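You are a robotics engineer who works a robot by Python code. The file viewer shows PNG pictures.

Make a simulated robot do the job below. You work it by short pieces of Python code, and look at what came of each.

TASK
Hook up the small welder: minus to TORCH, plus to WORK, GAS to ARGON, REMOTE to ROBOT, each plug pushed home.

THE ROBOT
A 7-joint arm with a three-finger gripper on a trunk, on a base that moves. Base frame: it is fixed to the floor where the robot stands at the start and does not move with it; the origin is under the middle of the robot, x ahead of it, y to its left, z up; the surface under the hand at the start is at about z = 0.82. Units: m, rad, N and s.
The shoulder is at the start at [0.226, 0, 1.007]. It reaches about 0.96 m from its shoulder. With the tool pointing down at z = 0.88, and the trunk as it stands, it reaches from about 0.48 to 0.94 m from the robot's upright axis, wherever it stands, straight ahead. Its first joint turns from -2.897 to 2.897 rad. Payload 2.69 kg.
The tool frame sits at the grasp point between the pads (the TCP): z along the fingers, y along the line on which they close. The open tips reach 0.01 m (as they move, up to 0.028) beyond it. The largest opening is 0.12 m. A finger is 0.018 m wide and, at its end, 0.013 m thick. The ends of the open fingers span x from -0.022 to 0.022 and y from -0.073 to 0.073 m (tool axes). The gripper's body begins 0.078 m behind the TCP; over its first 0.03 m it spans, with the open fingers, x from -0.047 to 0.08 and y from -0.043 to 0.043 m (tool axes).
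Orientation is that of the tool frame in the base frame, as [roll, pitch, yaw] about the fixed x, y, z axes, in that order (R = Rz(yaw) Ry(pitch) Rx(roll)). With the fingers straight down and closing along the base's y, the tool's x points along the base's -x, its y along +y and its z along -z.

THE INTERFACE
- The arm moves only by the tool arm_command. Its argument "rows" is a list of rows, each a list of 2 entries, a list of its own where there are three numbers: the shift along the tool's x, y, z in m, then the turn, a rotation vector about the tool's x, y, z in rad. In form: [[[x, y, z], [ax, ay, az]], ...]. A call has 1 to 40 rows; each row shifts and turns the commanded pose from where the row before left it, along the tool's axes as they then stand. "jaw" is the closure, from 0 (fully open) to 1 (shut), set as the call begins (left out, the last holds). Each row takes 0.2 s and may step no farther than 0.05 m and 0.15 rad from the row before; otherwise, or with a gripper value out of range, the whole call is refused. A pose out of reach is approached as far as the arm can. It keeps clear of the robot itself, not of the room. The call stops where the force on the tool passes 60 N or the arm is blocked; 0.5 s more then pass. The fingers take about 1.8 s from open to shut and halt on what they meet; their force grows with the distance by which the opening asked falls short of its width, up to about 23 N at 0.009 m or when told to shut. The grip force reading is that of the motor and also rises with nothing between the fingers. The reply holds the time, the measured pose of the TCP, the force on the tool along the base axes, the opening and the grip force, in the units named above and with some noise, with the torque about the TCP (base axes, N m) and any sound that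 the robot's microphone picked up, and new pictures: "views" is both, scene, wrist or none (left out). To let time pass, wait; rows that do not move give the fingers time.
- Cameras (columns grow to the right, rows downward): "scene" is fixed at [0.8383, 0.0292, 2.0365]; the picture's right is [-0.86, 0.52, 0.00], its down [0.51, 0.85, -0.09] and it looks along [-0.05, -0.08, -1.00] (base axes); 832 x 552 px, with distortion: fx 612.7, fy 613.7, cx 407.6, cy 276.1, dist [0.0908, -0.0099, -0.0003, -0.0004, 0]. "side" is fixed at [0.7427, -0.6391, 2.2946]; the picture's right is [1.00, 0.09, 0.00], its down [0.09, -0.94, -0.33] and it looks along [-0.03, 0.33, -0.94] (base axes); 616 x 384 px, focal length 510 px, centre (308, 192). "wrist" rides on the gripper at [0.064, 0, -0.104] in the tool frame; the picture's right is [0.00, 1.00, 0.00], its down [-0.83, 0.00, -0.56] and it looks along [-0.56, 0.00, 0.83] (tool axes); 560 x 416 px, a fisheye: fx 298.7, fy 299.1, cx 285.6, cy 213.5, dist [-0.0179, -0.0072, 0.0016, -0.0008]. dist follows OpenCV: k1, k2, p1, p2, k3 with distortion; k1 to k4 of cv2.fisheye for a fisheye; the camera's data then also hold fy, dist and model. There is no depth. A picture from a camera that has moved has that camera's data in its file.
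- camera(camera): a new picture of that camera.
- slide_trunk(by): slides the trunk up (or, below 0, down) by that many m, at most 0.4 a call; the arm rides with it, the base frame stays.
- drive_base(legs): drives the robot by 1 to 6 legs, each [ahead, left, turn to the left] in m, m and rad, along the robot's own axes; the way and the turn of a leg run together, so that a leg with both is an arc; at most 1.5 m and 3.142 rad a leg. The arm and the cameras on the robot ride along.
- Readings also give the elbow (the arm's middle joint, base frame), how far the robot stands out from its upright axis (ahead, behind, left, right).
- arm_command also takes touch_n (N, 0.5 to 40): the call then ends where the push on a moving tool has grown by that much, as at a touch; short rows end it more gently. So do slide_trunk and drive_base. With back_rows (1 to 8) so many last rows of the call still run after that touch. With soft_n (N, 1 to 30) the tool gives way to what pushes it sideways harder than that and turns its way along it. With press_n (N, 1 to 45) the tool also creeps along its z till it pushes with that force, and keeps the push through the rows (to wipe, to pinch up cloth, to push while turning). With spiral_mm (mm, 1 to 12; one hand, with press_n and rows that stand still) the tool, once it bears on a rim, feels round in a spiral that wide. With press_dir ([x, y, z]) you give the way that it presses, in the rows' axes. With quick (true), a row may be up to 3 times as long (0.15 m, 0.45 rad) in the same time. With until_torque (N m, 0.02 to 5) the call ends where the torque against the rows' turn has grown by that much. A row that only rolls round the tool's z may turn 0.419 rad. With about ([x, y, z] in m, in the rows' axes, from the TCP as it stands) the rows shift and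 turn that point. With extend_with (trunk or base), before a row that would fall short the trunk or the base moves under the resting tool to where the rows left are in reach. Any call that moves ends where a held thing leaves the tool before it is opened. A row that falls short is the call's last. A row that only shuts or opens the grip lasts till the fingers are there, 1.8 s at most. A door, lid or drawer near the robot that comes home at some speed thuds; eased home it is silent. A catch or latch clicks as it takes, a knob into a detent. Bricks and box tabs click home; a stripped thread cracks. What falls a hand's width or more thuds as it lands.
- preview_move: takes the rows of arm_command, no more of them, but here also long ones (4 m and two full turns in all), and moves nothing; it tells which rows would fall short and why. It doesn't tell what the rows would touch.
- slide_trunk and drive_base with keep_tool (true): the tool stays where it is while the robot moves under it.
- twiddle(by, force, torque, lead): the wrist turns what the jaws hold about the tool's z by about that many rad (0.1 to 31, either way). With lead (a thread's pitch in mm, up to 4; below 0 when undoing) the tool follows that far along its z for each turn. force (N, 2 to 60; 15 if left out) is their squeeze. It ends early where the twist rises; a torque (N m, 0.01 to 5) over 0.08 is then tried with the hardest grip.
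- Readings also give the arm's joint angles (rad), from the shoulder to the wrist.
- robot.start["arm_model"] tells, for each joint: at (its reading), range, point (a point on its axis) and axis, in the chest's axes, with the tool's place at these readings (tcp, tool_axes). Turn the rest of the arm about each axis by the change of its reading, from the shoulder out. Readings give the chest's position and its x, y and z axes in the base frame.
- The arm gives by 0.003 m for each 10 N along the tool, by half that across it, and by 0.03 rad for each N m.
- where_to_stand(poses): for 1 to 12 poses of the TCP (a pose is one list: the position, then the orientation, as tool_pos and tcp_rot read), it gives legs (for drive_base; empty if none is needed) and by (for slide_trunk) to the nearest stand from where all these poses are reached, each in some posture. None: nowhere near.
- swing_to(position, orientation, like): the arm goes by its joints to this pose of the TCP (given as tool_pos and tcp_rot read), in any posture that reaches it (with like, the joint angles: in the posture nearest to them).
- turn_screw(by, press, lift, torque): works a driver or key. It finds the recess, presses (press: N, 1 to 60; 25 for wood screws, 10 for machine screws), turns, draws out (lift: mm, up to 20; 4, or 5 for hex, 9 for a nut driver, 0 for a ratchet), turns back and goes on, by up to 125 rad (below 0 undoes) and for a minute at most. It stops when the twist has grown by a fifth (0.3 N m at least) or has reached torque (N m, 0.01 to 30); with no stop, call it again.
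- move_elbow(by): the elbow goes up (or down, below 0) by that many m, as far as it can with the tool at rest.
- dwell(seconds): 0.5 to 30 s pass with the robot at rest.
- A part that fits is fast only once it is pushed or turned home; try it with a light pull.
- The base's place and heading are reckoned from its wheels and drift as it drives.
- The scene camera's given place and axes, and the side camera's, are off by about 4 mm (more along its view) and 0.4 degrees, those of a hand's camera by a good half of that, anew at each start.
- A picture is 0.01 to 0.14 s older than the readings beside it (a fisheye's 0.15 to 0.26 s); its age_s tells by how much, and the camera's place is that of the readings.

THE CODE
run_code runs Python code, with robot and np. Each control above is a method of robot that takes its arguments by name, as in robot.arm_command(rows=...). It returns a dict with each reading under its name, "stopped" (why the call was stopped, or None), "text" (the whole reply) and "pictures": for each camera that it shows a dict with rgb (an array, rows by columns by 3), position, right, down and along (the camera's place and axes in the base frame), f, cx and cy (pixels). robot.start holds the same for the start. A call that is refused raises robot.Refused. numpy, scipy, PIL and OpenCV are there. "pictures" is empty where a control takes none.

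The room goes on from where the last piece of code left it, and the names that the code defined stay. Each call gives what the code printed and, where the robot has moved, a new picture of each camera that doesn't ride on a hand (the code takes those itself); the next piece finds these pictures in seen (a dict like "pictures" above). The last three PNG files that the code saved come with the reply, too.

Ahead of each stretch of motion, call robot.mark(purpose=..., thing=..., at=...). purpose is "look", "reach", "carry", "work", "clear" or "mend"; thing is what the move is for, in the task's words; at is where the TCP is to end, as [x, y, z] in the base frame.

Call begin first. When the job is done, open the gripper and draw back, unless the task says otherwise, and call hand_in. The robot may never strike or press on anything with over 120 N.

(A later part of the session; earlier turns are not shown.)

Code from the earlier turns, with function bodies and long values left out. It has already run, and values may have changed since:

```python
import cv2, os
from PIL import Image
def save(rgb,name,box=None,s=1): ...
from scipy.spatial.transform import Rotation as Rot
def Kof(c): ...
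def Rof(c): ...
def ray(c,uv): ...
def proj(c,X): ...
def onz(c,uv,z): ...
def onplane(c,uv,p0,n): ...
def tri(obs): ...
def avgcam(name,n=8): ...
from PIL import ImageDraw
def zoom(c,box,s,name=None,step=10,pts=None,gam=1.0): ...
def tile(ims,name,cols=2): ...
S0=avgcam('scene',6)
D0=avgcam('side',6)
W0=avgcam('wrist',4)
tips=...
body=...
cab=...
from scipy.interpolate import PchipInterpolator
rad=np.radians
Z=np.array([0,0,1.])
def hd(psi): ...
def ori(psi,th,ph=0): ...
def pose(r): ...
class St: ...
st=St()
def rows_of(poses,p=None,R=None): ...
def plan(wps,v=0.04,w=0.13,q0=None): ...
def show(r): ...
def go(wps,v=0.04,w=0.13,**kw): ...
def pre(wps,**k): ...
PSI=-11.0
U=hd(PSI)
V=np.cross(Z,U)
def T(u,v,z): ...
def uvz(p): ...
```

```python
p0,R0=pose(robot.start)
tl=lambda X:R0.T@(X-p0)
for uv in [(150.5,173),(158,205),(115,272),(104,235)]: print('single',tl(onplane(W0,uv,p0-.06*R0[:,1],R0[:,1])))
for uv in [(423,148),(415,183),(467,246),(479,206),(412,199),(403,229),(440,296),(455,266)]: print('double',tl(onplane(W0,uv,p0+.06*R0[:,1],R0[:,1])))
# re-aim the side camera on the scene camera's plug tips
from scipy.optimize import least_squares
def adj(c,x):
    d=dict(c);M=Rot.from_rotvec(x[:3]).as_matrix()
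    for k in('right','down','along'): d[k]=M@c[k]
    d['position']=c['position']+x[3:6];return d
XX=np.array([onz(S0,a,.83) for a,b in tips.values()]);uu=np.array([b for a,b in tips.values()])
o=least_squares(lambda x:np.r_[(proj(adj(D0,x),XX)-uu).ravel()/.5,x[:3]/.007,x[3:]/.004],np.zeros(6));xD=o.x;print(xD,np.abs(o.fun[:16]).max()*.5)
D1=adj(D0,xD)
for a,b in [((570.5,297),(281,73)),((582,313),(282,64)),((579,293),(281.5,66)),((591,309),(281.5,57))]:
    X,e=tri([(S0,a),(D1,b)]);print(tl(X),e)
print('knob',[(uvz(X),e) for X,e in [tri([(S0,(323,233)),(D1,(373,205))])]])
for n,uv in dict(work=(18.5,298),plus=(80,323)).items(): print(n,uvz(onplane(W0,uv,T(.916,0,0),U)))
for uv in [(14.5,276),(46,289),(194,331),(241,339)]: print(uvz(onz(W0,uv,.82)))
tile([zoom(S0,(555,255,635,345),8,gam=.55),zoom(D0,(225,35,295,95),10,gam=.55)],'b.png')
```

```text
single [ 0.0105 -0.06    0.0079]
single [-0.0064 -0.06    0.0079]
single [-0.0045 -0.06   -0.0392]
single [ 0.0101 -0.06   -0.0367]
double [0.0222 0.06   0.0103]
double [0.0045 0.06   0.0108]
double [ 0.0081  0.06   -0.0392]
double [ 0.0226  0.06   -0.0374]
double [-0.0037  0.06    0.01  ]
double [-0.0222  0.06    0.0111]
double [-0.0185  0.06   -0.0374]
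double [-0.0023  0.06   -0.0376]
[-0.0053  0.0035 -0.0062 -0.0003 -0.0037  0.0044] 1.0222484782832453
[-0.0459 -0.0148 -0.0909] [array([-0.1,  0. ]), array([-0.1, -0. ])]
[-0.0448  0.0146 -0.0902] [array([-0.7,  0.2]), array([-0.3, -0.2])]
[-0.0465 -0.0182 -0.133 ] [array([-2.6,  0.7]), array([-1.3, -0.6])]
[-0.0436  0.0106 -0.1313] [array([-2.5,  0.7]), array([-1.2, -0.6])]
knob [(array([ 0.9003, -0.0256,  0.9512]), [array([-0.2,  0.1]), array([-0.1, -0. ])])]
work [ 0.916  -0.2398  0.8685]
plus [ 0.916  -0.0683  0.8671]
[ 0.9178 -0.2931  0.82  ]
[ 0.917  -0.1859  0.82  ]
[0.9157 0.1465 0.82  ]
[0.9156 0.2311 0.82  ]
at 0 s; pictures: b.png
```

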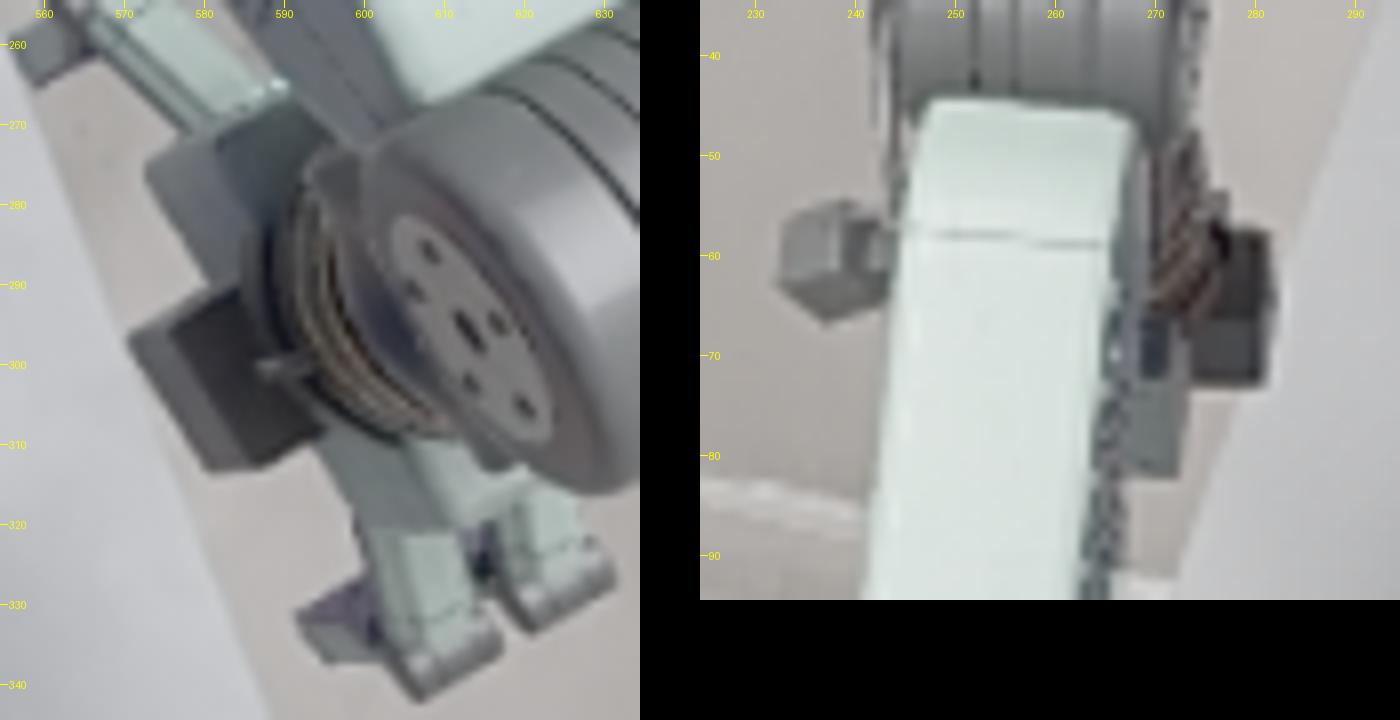

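```python
robot.mark(purpose='reach',thing='orange lead, plug for TORCH',at=[.802,.105,.852])
r=go([[.685,.112,.955,-30,24]])
W1=avgcam('wrist',6); W1['tp']=pose(r)
zoom(W1,(0,0,560,416),2.5,'a.png',20)
```

```text
t 1.9 stop None pos [0.6845 0.1117 0.9543] F [0.1, 0.5, 0.3] M [0.02, 0.0, 0.02] w 0.1198 g 0.0 
   q [0.707, 1.963, -1.354, 2.035, -1.527, 1.705, -1.271] elb [0.4974, -0.1888, 1.152]
   err mm [-0.5 -0.3 -0.7] deg [ 0.13 -0.35 -0.27]
at 2 s; pictures: scene, side, a.png
```

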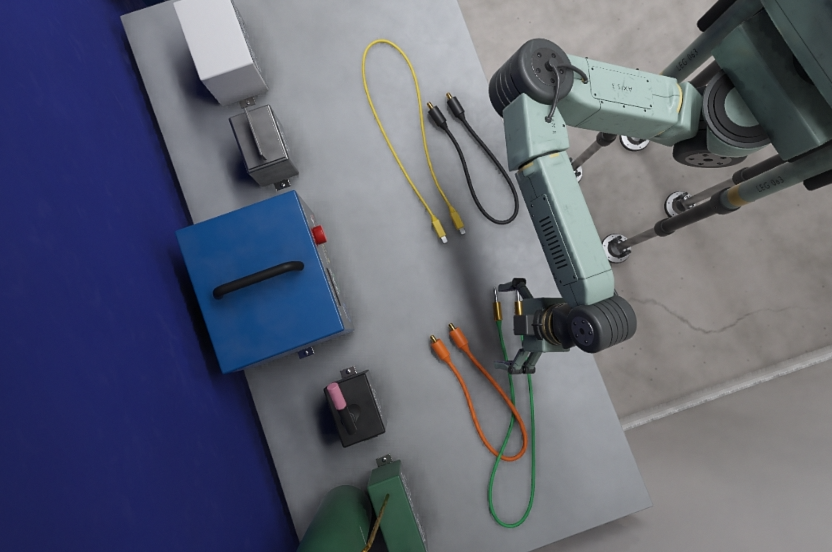

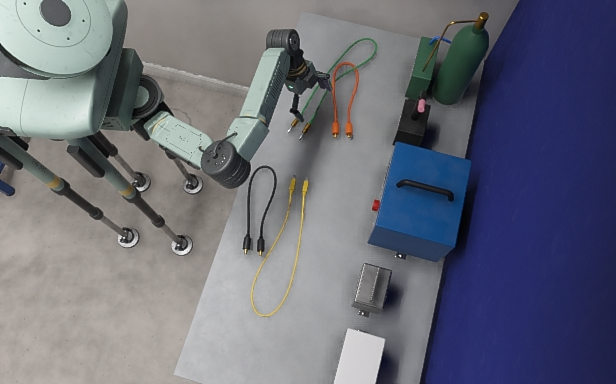

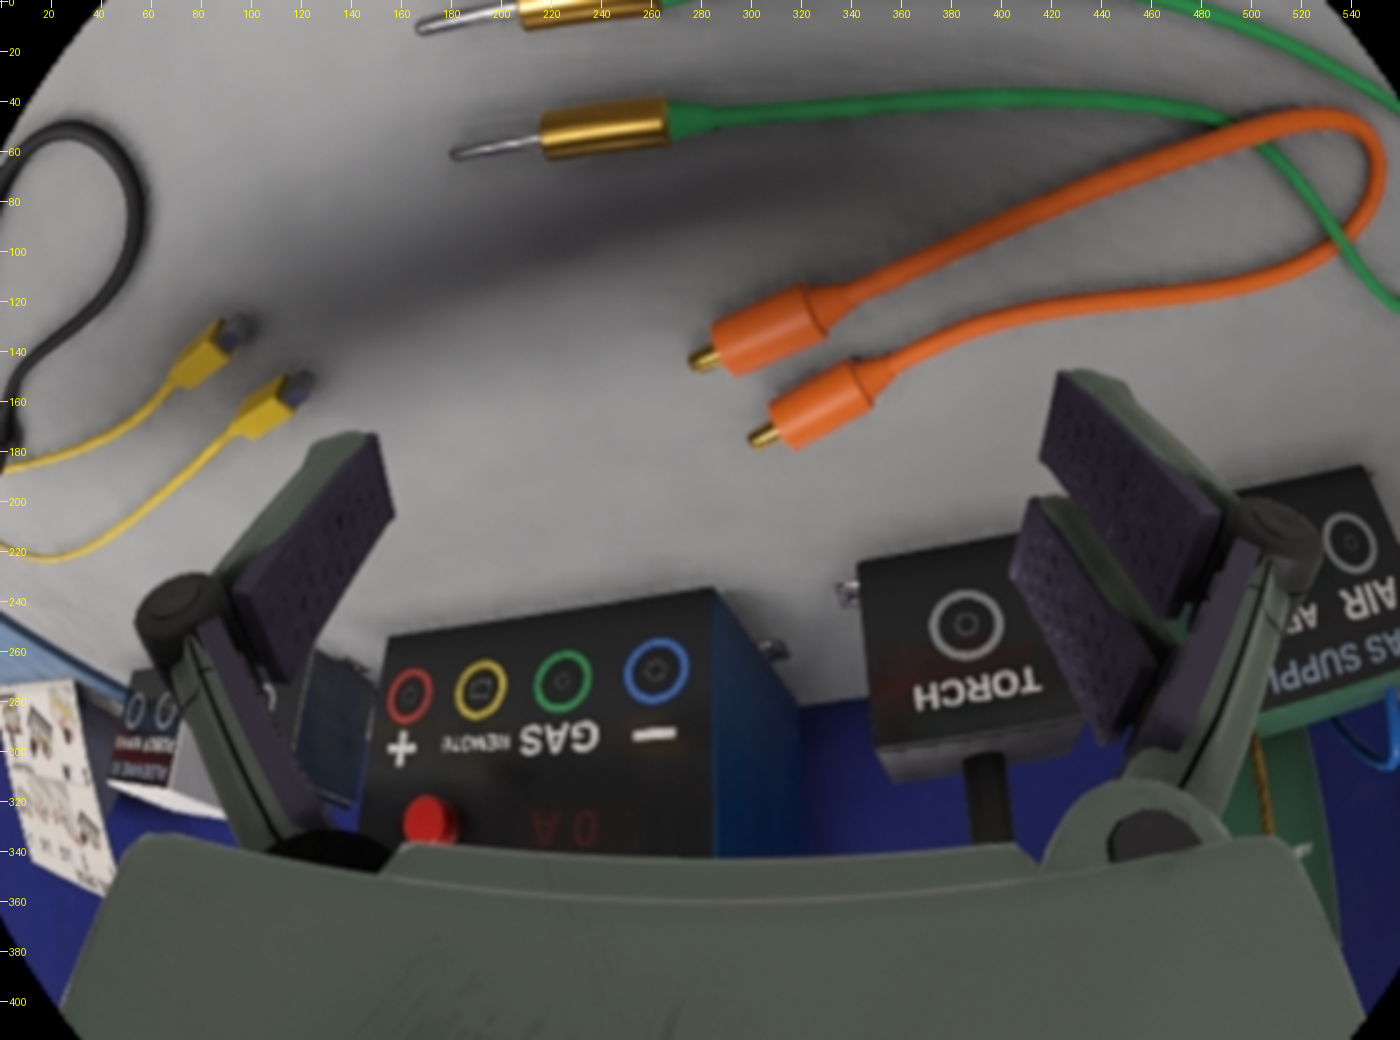

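```python
def rect(c,u,v0,v1,z0,z1,res=.0004,gam=.6,name=None,step=.01,pts=None):
    vs=np.arange(v1,v0,-res);zs=np.arange(z1,z0,-res)
    X=u*U+vs[None,:,None]*V+zs[:,None,None]*Z
    m=proj(c,X).astype(np.float32)
    a=cv2.remap(np.asarray(c['rgb'],np.float32),m[...,0],m[...,1],cv2.INTER_CUBIC)
    im=Image.fromarray((255*(a.clip(0,255)/255)**gam).astype(np.uint8));d=ImageDraw.Draw(im)
    for v in np.arange(np.ceil(v0/step)*step,v1,step):
        x=(v1-v)/res;d.line([x,0,x,7],fill=(255,255,0));d.text((x-10,8),'%d'%round(v*1e3),fill=(255,255,0))
    for z in np.arange(np.ceil(z0/step)*step,z1,step):
        y=(z1-z)/res;d.line([0,y,7,y],fill=(255,255,0));d.text((9,y-5),'%d'%round(z*1e3),fill=(255,255,0))
    for v,z in (pts or []):
        x=(v1-v)/res;y=(z1-z)/res;d.ellipse([x-1.5,y-1.5,x+1.5,y+1.5],fill=(255,0,255))
    if name: im.save(name)
    return im
def ring(c,u,v,z,r0=.012,r1=.023,angs=None):
    g=np.asarray(c['rgb'],np.float32).max(2)
    an=rad(np.arange(0,360,5) if angs is None else np.array(angs))
    for it in range(4):
        rs=np.arange(r0,r1,.0001)
        X=u*U+(v+np.cos(an)[:,None]*rs)[...,None]*V+(z+np.sin(an)[:,None]*rs)[...,None]*Z
        m=proj(c,X).astype(np.float32);a=cv2.remap(g,m[...,0],m[...,1],cv2.INTER_LINEAR)
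        lo=np.maximum(a[:,0],a[:,-1]);hi=a.max(1);ok=(hi-lo)>.6*np.percentile(hi-lo,85)
        w=np.maximum(a-((lo+hi)/2)[:,None],0);rr=(w*rs).sum(1)/np.maximum(w.sum(1),1e-9)
        P=np.c_[v+rr*np.cos(an),z+rr*np.sin(an)][ok]
        o=least_squares(lambda x:(np.hypot(P[:,0]-x[0],P[:,1]-x[1])-x[2])*1e3,[v,z,.017],loss='cauchy',f_scale=.3,x_scale=.001);v,z,r=o.x
    return np.array([v,z,r]),int(ok.sum()),float(np.median(np.abs(o.fun)).round(2))
so={}
for n,uv in dict(plus=(163,277.5),rem=(191.5,275),gas=(224.5,272),minus=(262,268),torch=(386,249),air=(539,216.5)).items():
    a=uvz(onplane(W1,uv,T(.916,0,0),U));so[n]=ring(W1,.916,a[1],a[2]);print(n,a,so[n])
print(ring(W0,.916,-.2398,.8685),ring(W0,.916,-.0683,.867))
for uv in [(155,254.5),(285,235),(343,225),(400,214.5),(545,186),(500,195.5)]: print(uvz(onz(W1,uv,.82)))
for k,a,b in [('O1',(234,295.8),(299.5,176.5)),('O2',(230,270.8),(276,145.7)),('G1',(206.5,193.3),(179.5,61.7)),('G2',(220.5,161.3),(165.5,11))]:
    print(k,tri([(W0,a),(W1,b)]),tri([(W1,b),(S0,tips[k][0])]))
rect(W1,.916,-.11,.36,.81,.98,.0003,name='a.png',step=.02)
tile([zoom(W1,(55,110,135,190),8),zoom(W1,(265,100,365,190),7),zoom(W1,(0,255,90,345),7).rotate(180),zoom(W1,(170,25,290,75),6)],'b.png')
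```

```text
plus [ 0.916  -0.0695  0.8676] (array([-0.0687,  0.8683,  0.0172]), 72, 0.07)
rem [ 0.916  -0.008   0.8675] (array([-0.0076,  0.8682,  0.0172]), 72, 0.06)
gas [0.916  0.0533 0.868 ] (array([0.0533, 0.868 , 0.0172]), 72, 0.07)
minus [0.916  0.1142 0.8684] (array([0.1141, 0.868 , 0.0173]), 72, 0.07)
torch [0.916  0.2864 0.8672] (array([0.2865, 0.8677, 0.0173]), 72, 0.05)
air [0.916  0.5242 0.8669] (array([0.5253, 0.8672, 0.0172]), 71, 0.04)
(array([-0.2387,  0.8691,  0.0172]), 72, 0.05) (array([-0.0672,  0.868 ,  0.0171]), 51, 0.04)
[ 0.9183 -0.102   0.82  ]
[0.9188 0.1476 0.82  ]
[0.9179 0.2332 0.82  ]
[0.9169 0.3143 0.82  ]
[0.9176 0.5625 0.82  ]
[0.9177 0.4722 0.82  ]
O1 (array([0.8059, 0.0581, 0.8342]), [array([-0. ,  0.1]), array([-0. , -0.1])]) (array([0.8034, 0.0603, 0.8369]), [array([ 0.9, -0. ]), array([-0. , -0.5])])
O2 (array([0.7624, 0.0569, 0.8279]), [array([ 0. , -0.1]), array([0. , 0.1])]) (array([0.7597, 0.0594, 0.8314]), [array([0.7, 0. ]), array([ 0. , -0.3])])
G1 (array([0.6467, 0.0426, 0.8264]), [array([ 0.1, -0.1]), array([-0.1,  0.2])]) (array([0.6464, 0.0437, 0.8277]), [array([0.3, 0.1]), array([ 0.1, -0.1])])
G2 (array([0.6081, 0.063 , 0.8276]), [array([ 0.4, -0.4]), array([-0.3,  0.8])]) (array([0.6083, 0.0641, 0.8281]), [array([0.7, 0.2]), array([ 0.2, -0.2])])
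at 2 s; pictures: a.png, b.png
```

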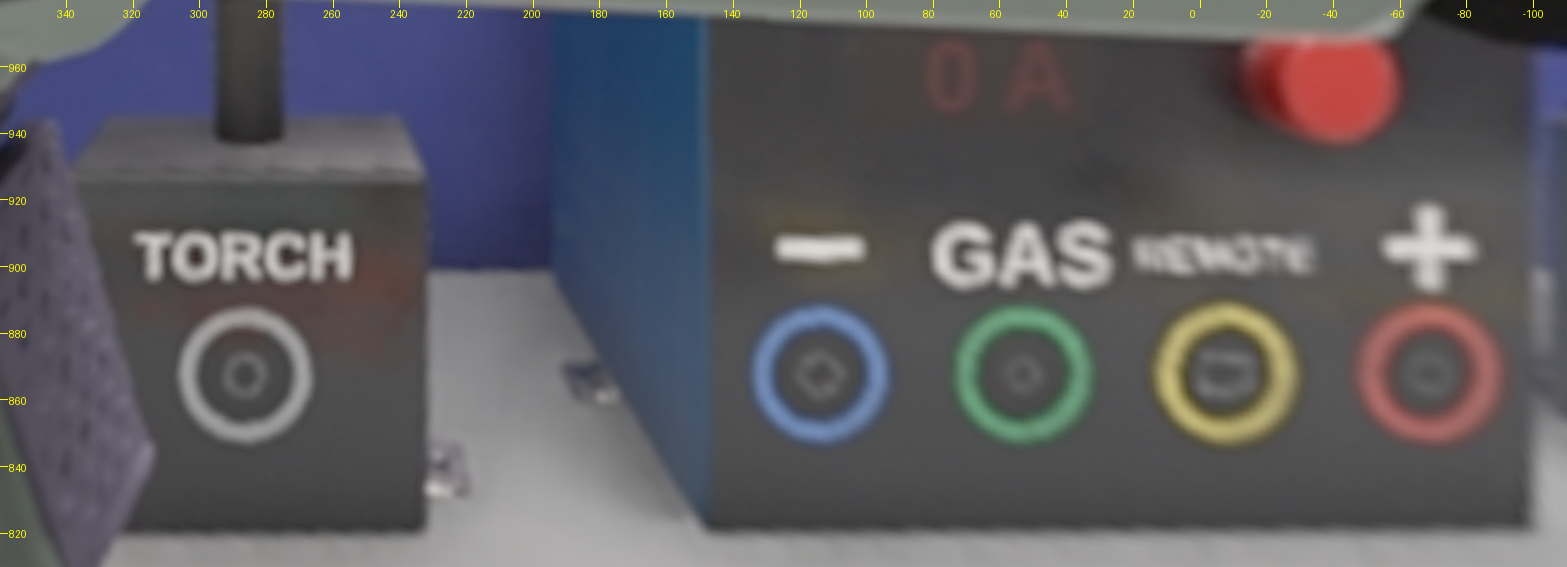

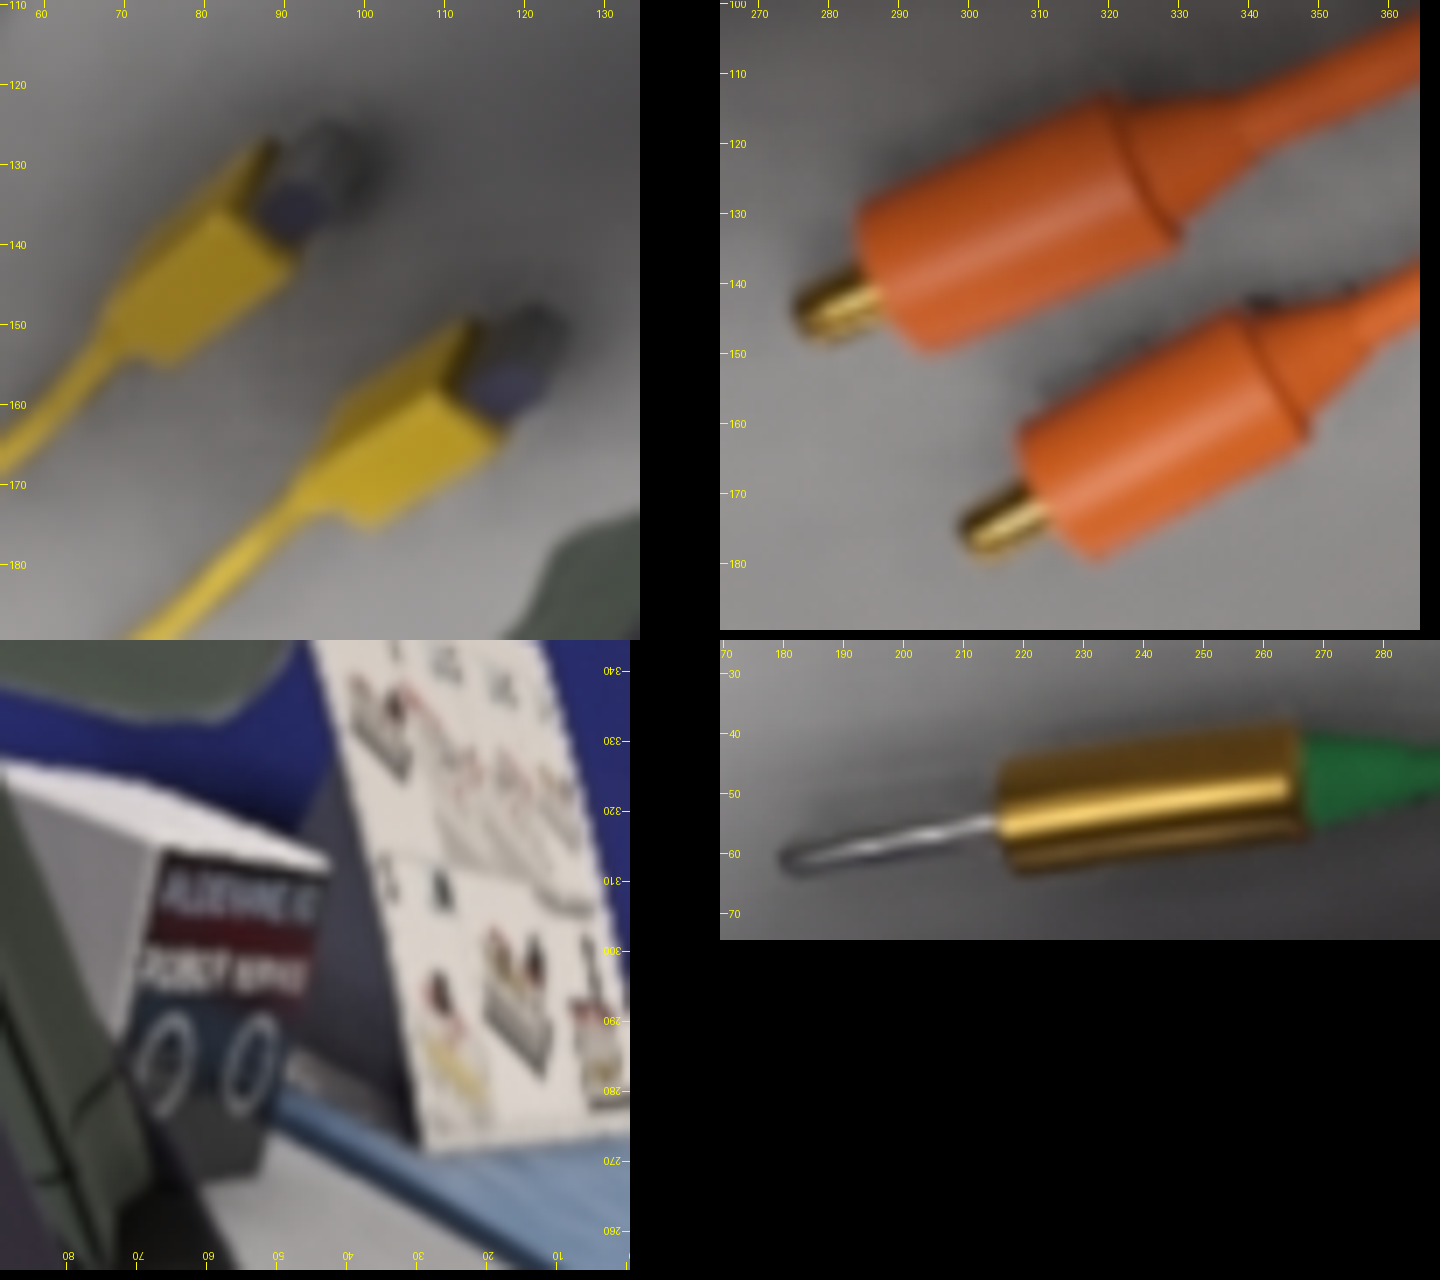

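```python
from scipy.ndimage import map_coordinates, gaussian_filter
def axis_of(psi,pit): return hd(psi)*np.cos(rad(pit))+Z*np.sin(rad(pit))
# round plug: x=[face xyz, heading, pitch], dim=[pin len, pin r, body len, body r]
def edges(c,x,dim):
    F=np.array(x[:3]);a=axis_of(x[3],x[4]);Lp,rp,Lb,rb=dim;C=c['position']
    e=C-F;sC=e@a;e=e-sC*a;d=np.linalg.norm(e);e/=d;g=np.cross(a,e);P=[];Tn=[]
    for s0,s1,r,n in((.002,Lp-.003,rp,6),(-Lb+.002,-.002,rb,12)):
        al=np.arccos(r/d)
        for sg in(1,-1):
            for s in np.linspace(s0,s1,n): P.append(F+s*a+r*(np.cos(al)*e+sg*np.sin(al)*g));Tn.append(a)
    for s,r,n in((0,rb,28),(-Lb,rb,28),(Lp,rp*.78,14)):
        for t in np.linspace(0,2*np.pi,n,endpoint=False):
            P.append(F+s*a+r*(np.cos(t)*e+np.sin(t)*g));Tn.append(-np.sin(t)*e+np.cos(t)*g)
    return np.array(P),np.array(Tn)
def inside(X,x,dim):
    F=np.array(x[:3]);a=axis_of(x[3],x[4]);Lp,rp,Lb,rb=dim
    s=(X-F)@a;r=np.linalg.norm(X-F-s[...,None]*a,axis=-1)
    R=np.interp(s,[-Lb-.03,-Lb-.014,-Lb+1e-4,-Lb+2e-4,-2e-4,-1e-4,Lp-.002,Lp-2e-4,Lp-1e-4],[.003,.004,rb*.8,rb,rb,rp,rp,rp*.78,0],left=0,right=0)
    return r<R-1.5e-4
def finger_in(X,c):
    if 'w' not in c: return np.zeros(X.shape[:-1],bool)
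    p,R=c['tp'];q=(X-p)@R;h=c['w']/2
    zz=(q[...,2]<.029)&(q[...,2]>-.03)
    return zz&(((q[...,1]>h-.0012)&(q[...,1]<h+.02)&(abs(q[...,0])<.023))|((q[...,1]<-h+.0012)&(q[...,1]>-h-.02)&(abs(q[...,0])<.010)))
def match(c,P,Tn,occ,rng,thr=6):
    d=c['position']-P;d/=np.linalg.norm(d,axis=1)[:,None]
    X=P[:,None]+d[:,None]*np.r_[np.arange(.0004,.01,.0003),np.arange(.01,.09,.001)][None,:,None]
    vis=~(occ(X)|finger_in(X,c)).any(1)
    uv=proj(c,P);t=proj(c,P+1e-4*Tn)-uv;t/=np.linalg.norm(t,axis=1)[:,None];n=np.c_[-t[:,1],t[:,0]]
    o=np.arange(-rng,rng+.01,.1);m=(uv[:,None]+o[None,:,None]*n[:,None]).astype(np.float32);im=np.asarray(c['rgb'],np.float32)
    f=lambda m:cv2.remap(im,m[...,0].astype(np.float32),m[...,1].astype(np.float32),cv2.INTER_CUBIC)
    g=np.linalg.norm(f(m+.7*n[:,None])-f(m-.7*n[:,None]),axis=2);g=gaussian_filter(g,(0,3),mode='nearest');k=g.argmax(1)
    ok=vis&(k>1)&(k<len(o)-2)&(g.max(1)>thr)
    return ok,uv+o[k][:,None]*n,n,vis
def fitplug(cams,x,dim,freedim=False,prior=None,rngs=(4,3,2,1.5,1.5),E=None,I=None):
    E=E or edges;I=I or inside
    x=np.array(x,float);dim=np.array(dim,float);d0=dim.copy();nx=len(x)
    for rng in rngs:
        M=[match(c,*E(c,x,dim),lambda X:inside(X,x,dim) if I is inside else I(X,x,dim),rng) for c in cams]
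        def res(y):
            dm=y[nx:] if freedim else dim
            r=[(((proj(c,E(c,y[:nx],dm)[0])-m[1])*m[2]).sum(1))[m[0]] for c,m in zip(cams,M)]
            if freedim: r.append((dm-d0)/.003)
            if prior: r.append(prior(y[:nx]))
            return np.concatenate(r)
        y0=np.r_[x,dim] if freedim else x
        o=least_squares(res,y0,loss='soft_l1',f_scale=.3,x_scale=np.r_[[.001]*3,[1]*(nx-3),[.001]*len(dim)][:len(y0)])
        x=o.x[:nx]
        if freedim: dim=o.x[nx:]
    return x,dim,np.median(np.abs(o.fun)).round(2)
def over(c,x,dim,s=8,m=14,gam=.8,E=None,I=None):
    P,Tn=(E or edges)(c,x,dim);vis=match(c,P,Tn,lambda X:(I or inside)(X,x,dim),2)[3];uv=proj(c,P)
    lo=(uv.min(0)-m).astype(int);hi=(uv.max(0)+m).astype(int)
    return zoom(c,(lo[0],lo[1],hi[0],hi[1]),s,pts=uv[vis],gam=gam)
def init(k,z=.83):
    t=onz(S0,tips[k][0],z);f=onz(S0,body[k][0],z);r=onz(S0,body[k][1],z);d=t-r
    return np.r_[f,np.degrees(np.arctan2(d[1],d[0])),0]
dO=[.014,.0045,.035,.0105];dG=[.030,.003,.036,.008];XS={};ims=[]
for k,dm in(('O1',dO),('O2',dO),('G1',dG)):
    x=init(k,.832 if k=='O1' else .829)
    print(k,'wrist',fitplug([W0,W1],x,dm,True))
    x,d,e=fitplug([W0,W1,S0],x,dm,True);print(k,x,d,e);XS[k]=x
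    ims+=[over(W0,x,d,6),over(W1,x,d,6)]
tile(ims,'a.png')
```

```text
O1 wrist (array([  0.8067,   0.0726,   0.8302, -85.7765,   6.6879]), array([0.0162, 0.    , 0.0354, 0.0106]), np.float64(0.21))
O1 [  0.8041   0.0736   0.8326 -84.9117   6.2371] [0.0134 0.     0.0352 0.0105] 0.3
O2 wrist (array([  0.7625,   0.0716,   0.826 , -89.5492,   0.8416]), array([0.0157, 0.    , 0.0353, 0.0109]), np.float64(0.22))
O2 [  0.761    0.0727   0.8276 -86.9819  -2.0964] [0.0131 0.     0.0356 0.0106] 0.27
G1 wrist (array([   0.657 ,    0.0723,    0.832 , -118.4875,   10.0919]), array([0.0272, 0.0001, 0.0349, 0.0069]), np.float64(0.25))
G1 [   0.66      0.0699    0.8256 -113.6798    2.255 ] [0.0301 0.     0.0358 0.0073] 0.31
at 2 s; pictures: a.png
```

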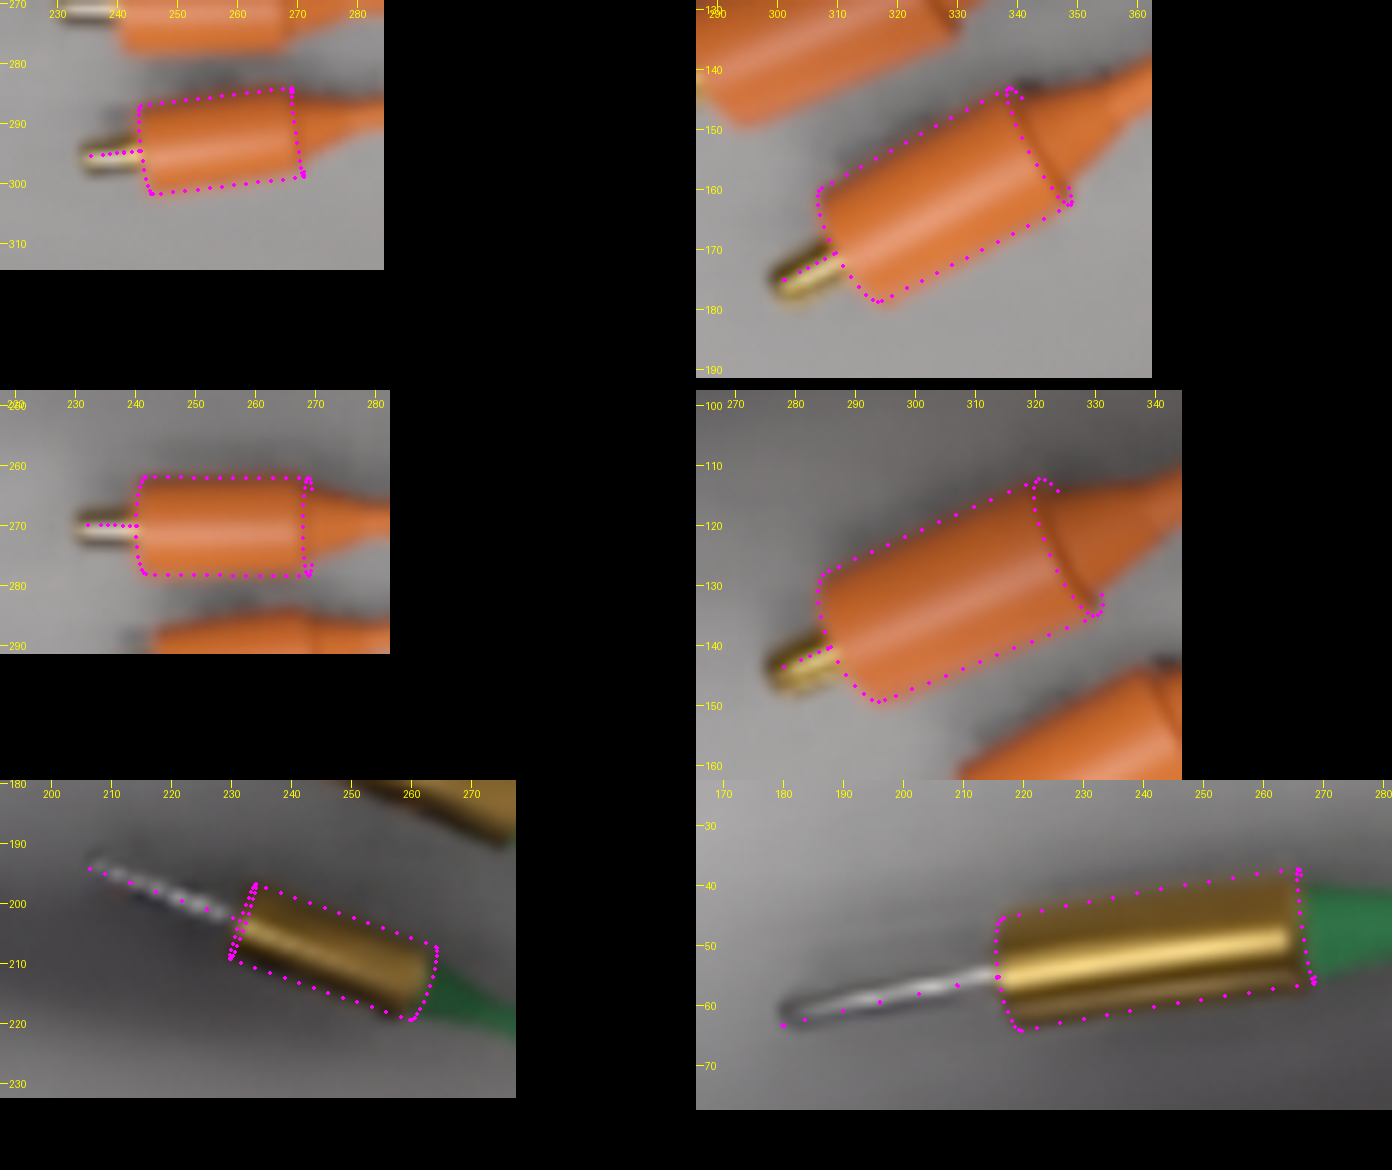

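```python
def wshot(n=6):
    c=avgcam('wrist',n)
    # tool pose from the averaged camera pose (fixed mount)
    Rc=Rof(c);u_,_,vt=np.linalg.svd(Rc@RM.T);R=u_@vt;c['tp']=(c['position']-R@PM,R);c['w']=st.r['gripper_width'];return c
print(robot.camera(camera='wrist').keys())
for c,(p,R) in((W0,(p0,R0)),(W1,W1['tp'])): print(R.T@(c['position']-p),(R.T@Rof(c)).ravel())
print([robot.camera(camera='wrist')['pictures']['wrist']['position'] for _ in range(4)])
PM=np.mean([R.T@(c['position']-p) for c,(p,R) in((W0,(p0,R0)),(W1,W1['tp']))],0)
RM=Rot.from_matrix([R.T@Rof(c) for c,(p,R) in((W0,(p0,R0)),(W1,W1['tp']))]).mean().as_matrix()
r=go([[.785,.107,.915,-80,19],[.803,.1065,.885,-87,18]],jaw=.735)
W2=wshot()
p,R=pose(r);print(R.T@(W2['position']-p),(R.T@Rof(W2)).ravel())
zoom(W2,(0,0,560,416),2.5,'a.png',20)
zoom(W2,(200,70,380,240),7,'b.png',10,gam=.8)
```

```text
dict_keys(['stopped', 'text', 'taken', 'pictures'])
[ 0.0638  0.0001 -0.1037] [ 0.0044 -0.8313 -0.5558  1.      0.0043  0.0014  0.0013 -0.5558  0.8313]
[ 0.0635 -0.0006 -0.1041] [ 0.0067 -0.8311 -0.5561  0.9999  0.0055  0.0039 -0.0002 -0.5562  0.8311]
[array([0.5971, 0.1616, 1.0231]), array([0.5971, 0.1616, 1.0231]), array([0.5971, 0.1616, 1.0231]), array([0.5971, 0.1616, 1.0231])]
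t 4.4 stop None pos [0.8036 0.106  0.8853] F [-0.3, -0.4, 0.9] M [0.02, 0.04, 0.03] w 0.0316 g 0.0 
   q [0.372, 1.855, -1.662, 1.328, -1.473, 1.796, -0.702] elb [0.5619, -0.0953, 1.1031]
   err mm [ 0.6 -0.5  0.3] deg [ 0.19 -0.08  0.08]
[ 0.064   0.0005 -0.1038] [ 0.0027 -0.8298 -0.5583  0.9999  0.0035 -0.0005  0.0023 -0.5583  0.8296]
at 4 s; pictures: scene, side, a.png, b.png
```

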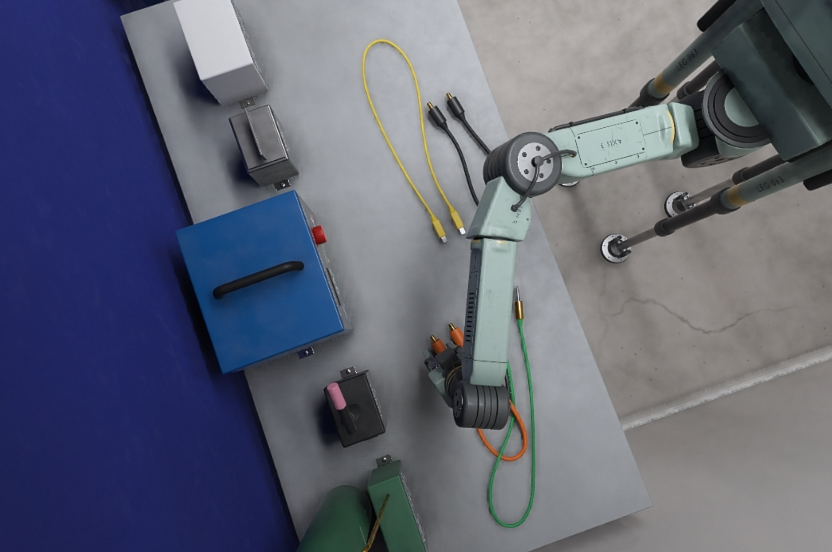

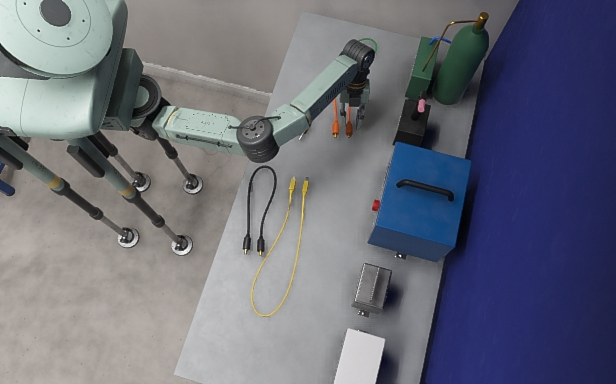

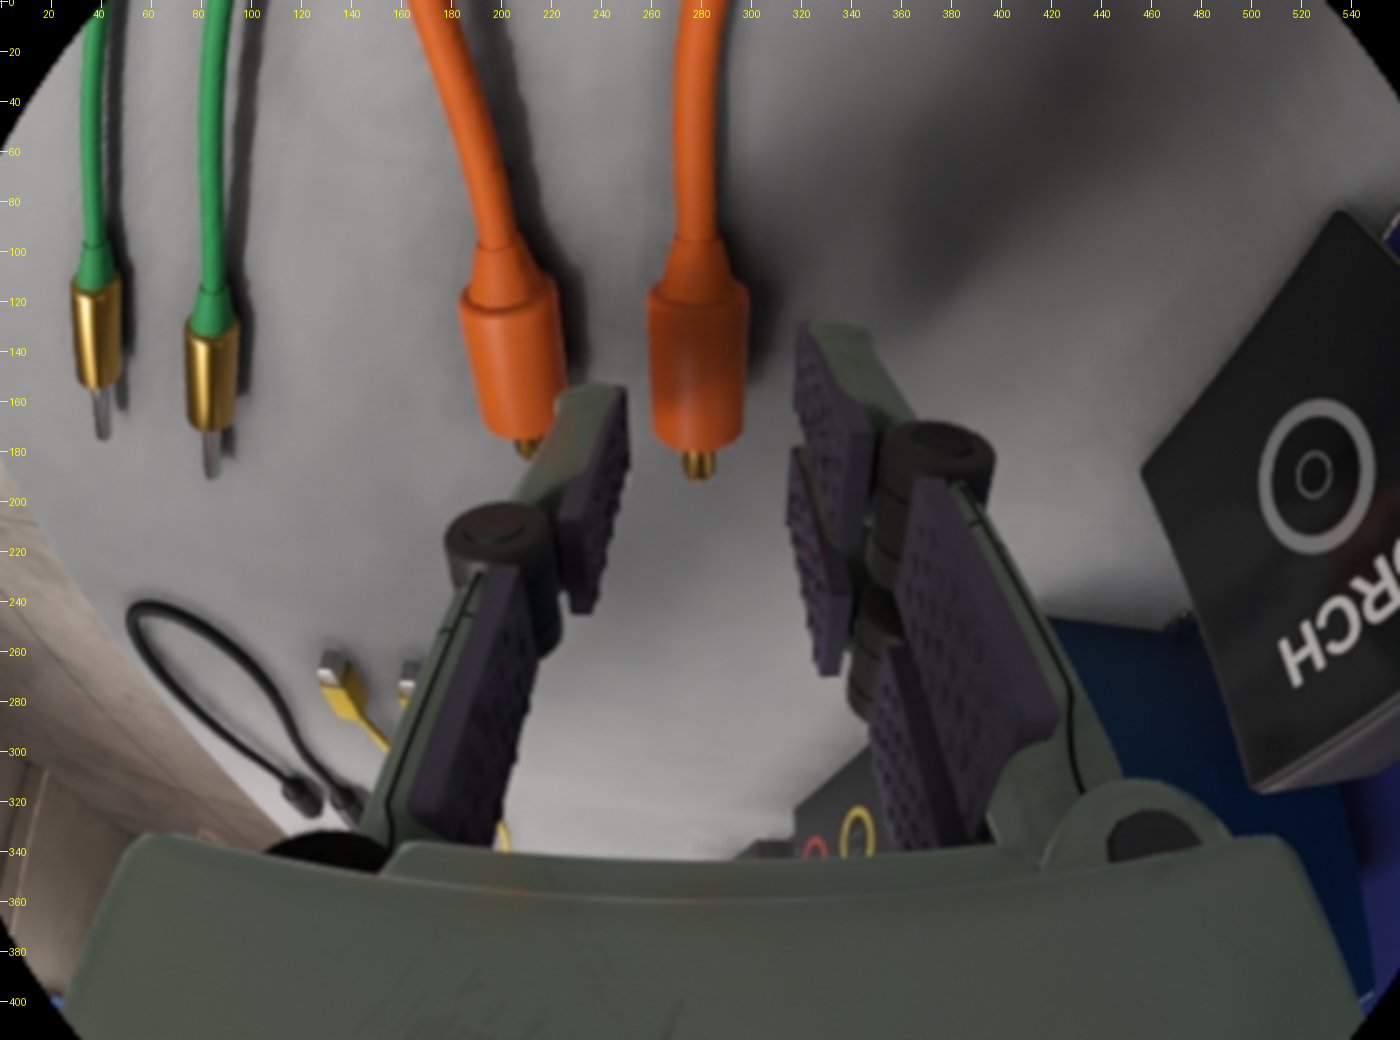

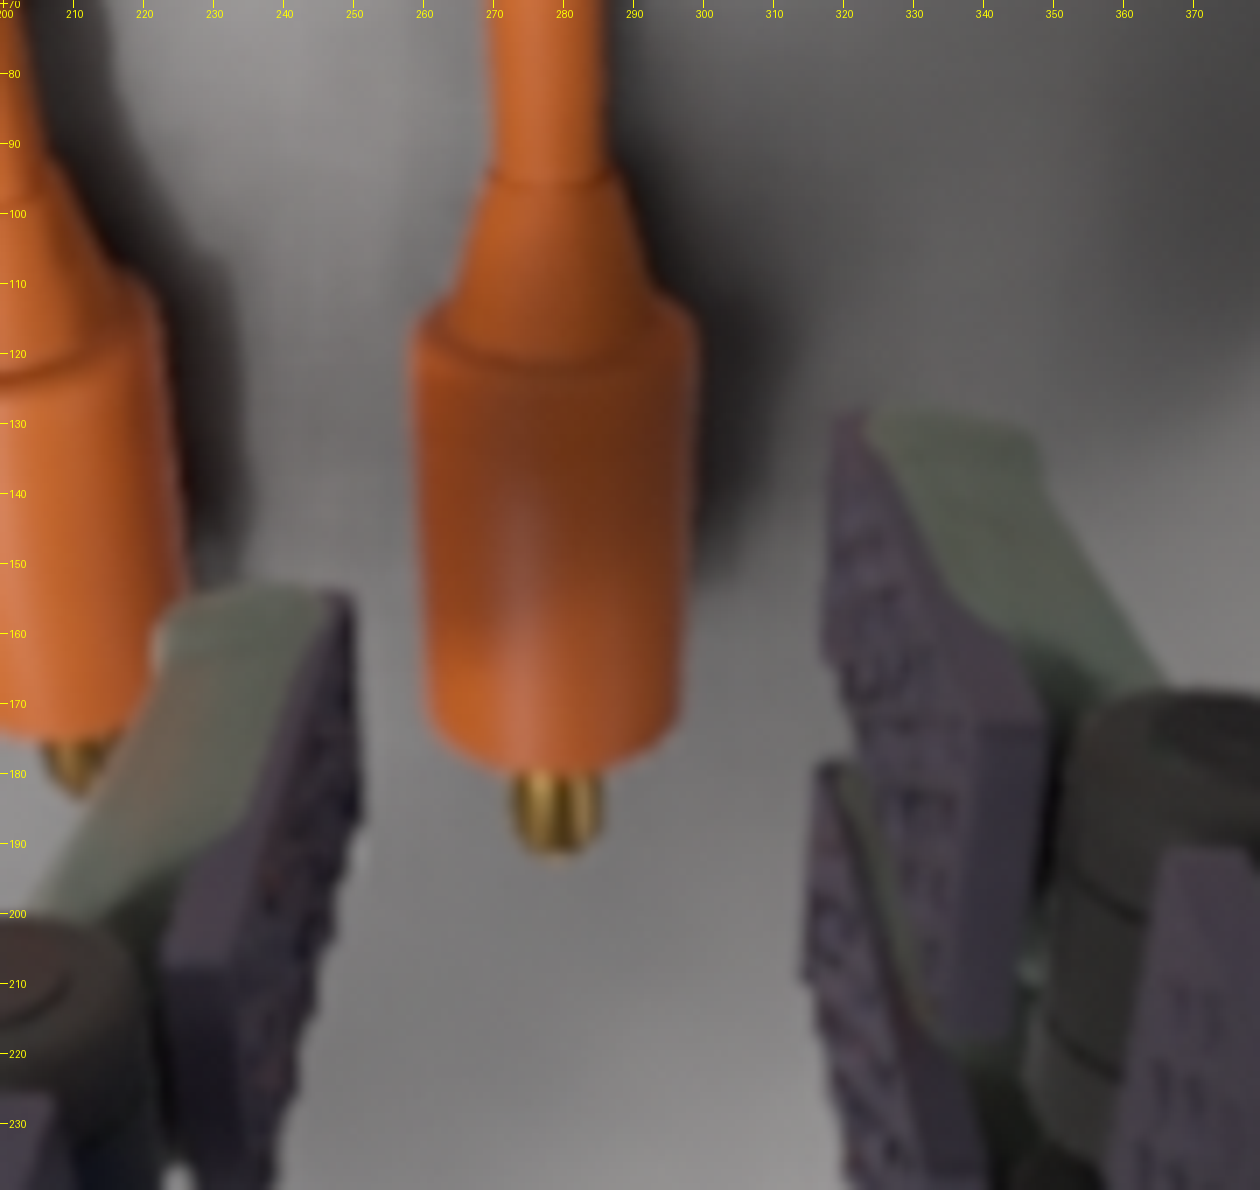

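```python
PM=np.array([.064,0,-.104]); MS=[R0.T@Rof(W0),W1['tp'][1].T@Rof(W1),pose(r)[1].T@Rof(W2)]
RM=Rot.from_matrix(MS).mean().as_matrix();print(RM)
def settp(c,w):
    u_,_,vt=np.linalg.svd(Rof(c)@RM.T);R=u_@vt;c['tp']=(c['position']-R@PM,R);c['w']=w
settp(W0,.12);settp(W1,.12);settp(W2,.0316)
def cal(c,m=None):
    m=MC if m is None else m
    d=dict(c);p,R=c['tp'];M=R@Rot.from_rotvec(m[:3]).as_matrix()@RM
    d['right'],d['down'],d['along']=M.T;d['position']=p+R@(PM+m[3:6]);return d
def toolcam(c,m=None):
    d=dict(c);d['tp']=(np.zeros(3),np.eye(3));return cal(d,m)
MC=np.zeros(6)
def ringpx(c,u,v,z,angs=None):
    x=ring(c,u,v,z,angs=angs);return proj(c,T(u,*x[0][:2])),x
print(ringpx(W2,.916,.2865,.868))
ims=[zoom(W0,(135,162,170,215),10,step=5,gam=.7),zoom(W0,(395,140,435,240),7,step=5,gam=.7),zoom(W2,(445,175,475,205),12,step=5),zoom(W2,(520,72,550,102),12,step=5),zoom(W1,(330,212,360,242),12,step=5),zoom(W0,(230,325,260,350),12,step=5),zoom(W1,(140,240,170,270),12,step=5),zoom(W2,(305,310,335,340),12,step=5)]
tile(ims,'a.png',4)
```

```text
[[ 0.0046 -0.8307 -0.5567]
 [ 1.      0.0044  0.0016]
 [ 0.0011 -0.5567  0.8307]]
(array([525.2902, 189.6595]), (array([0.2859, 0.8656, 0.0176]), 72, 0.04))
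at 4 s; pictures: a.png
```

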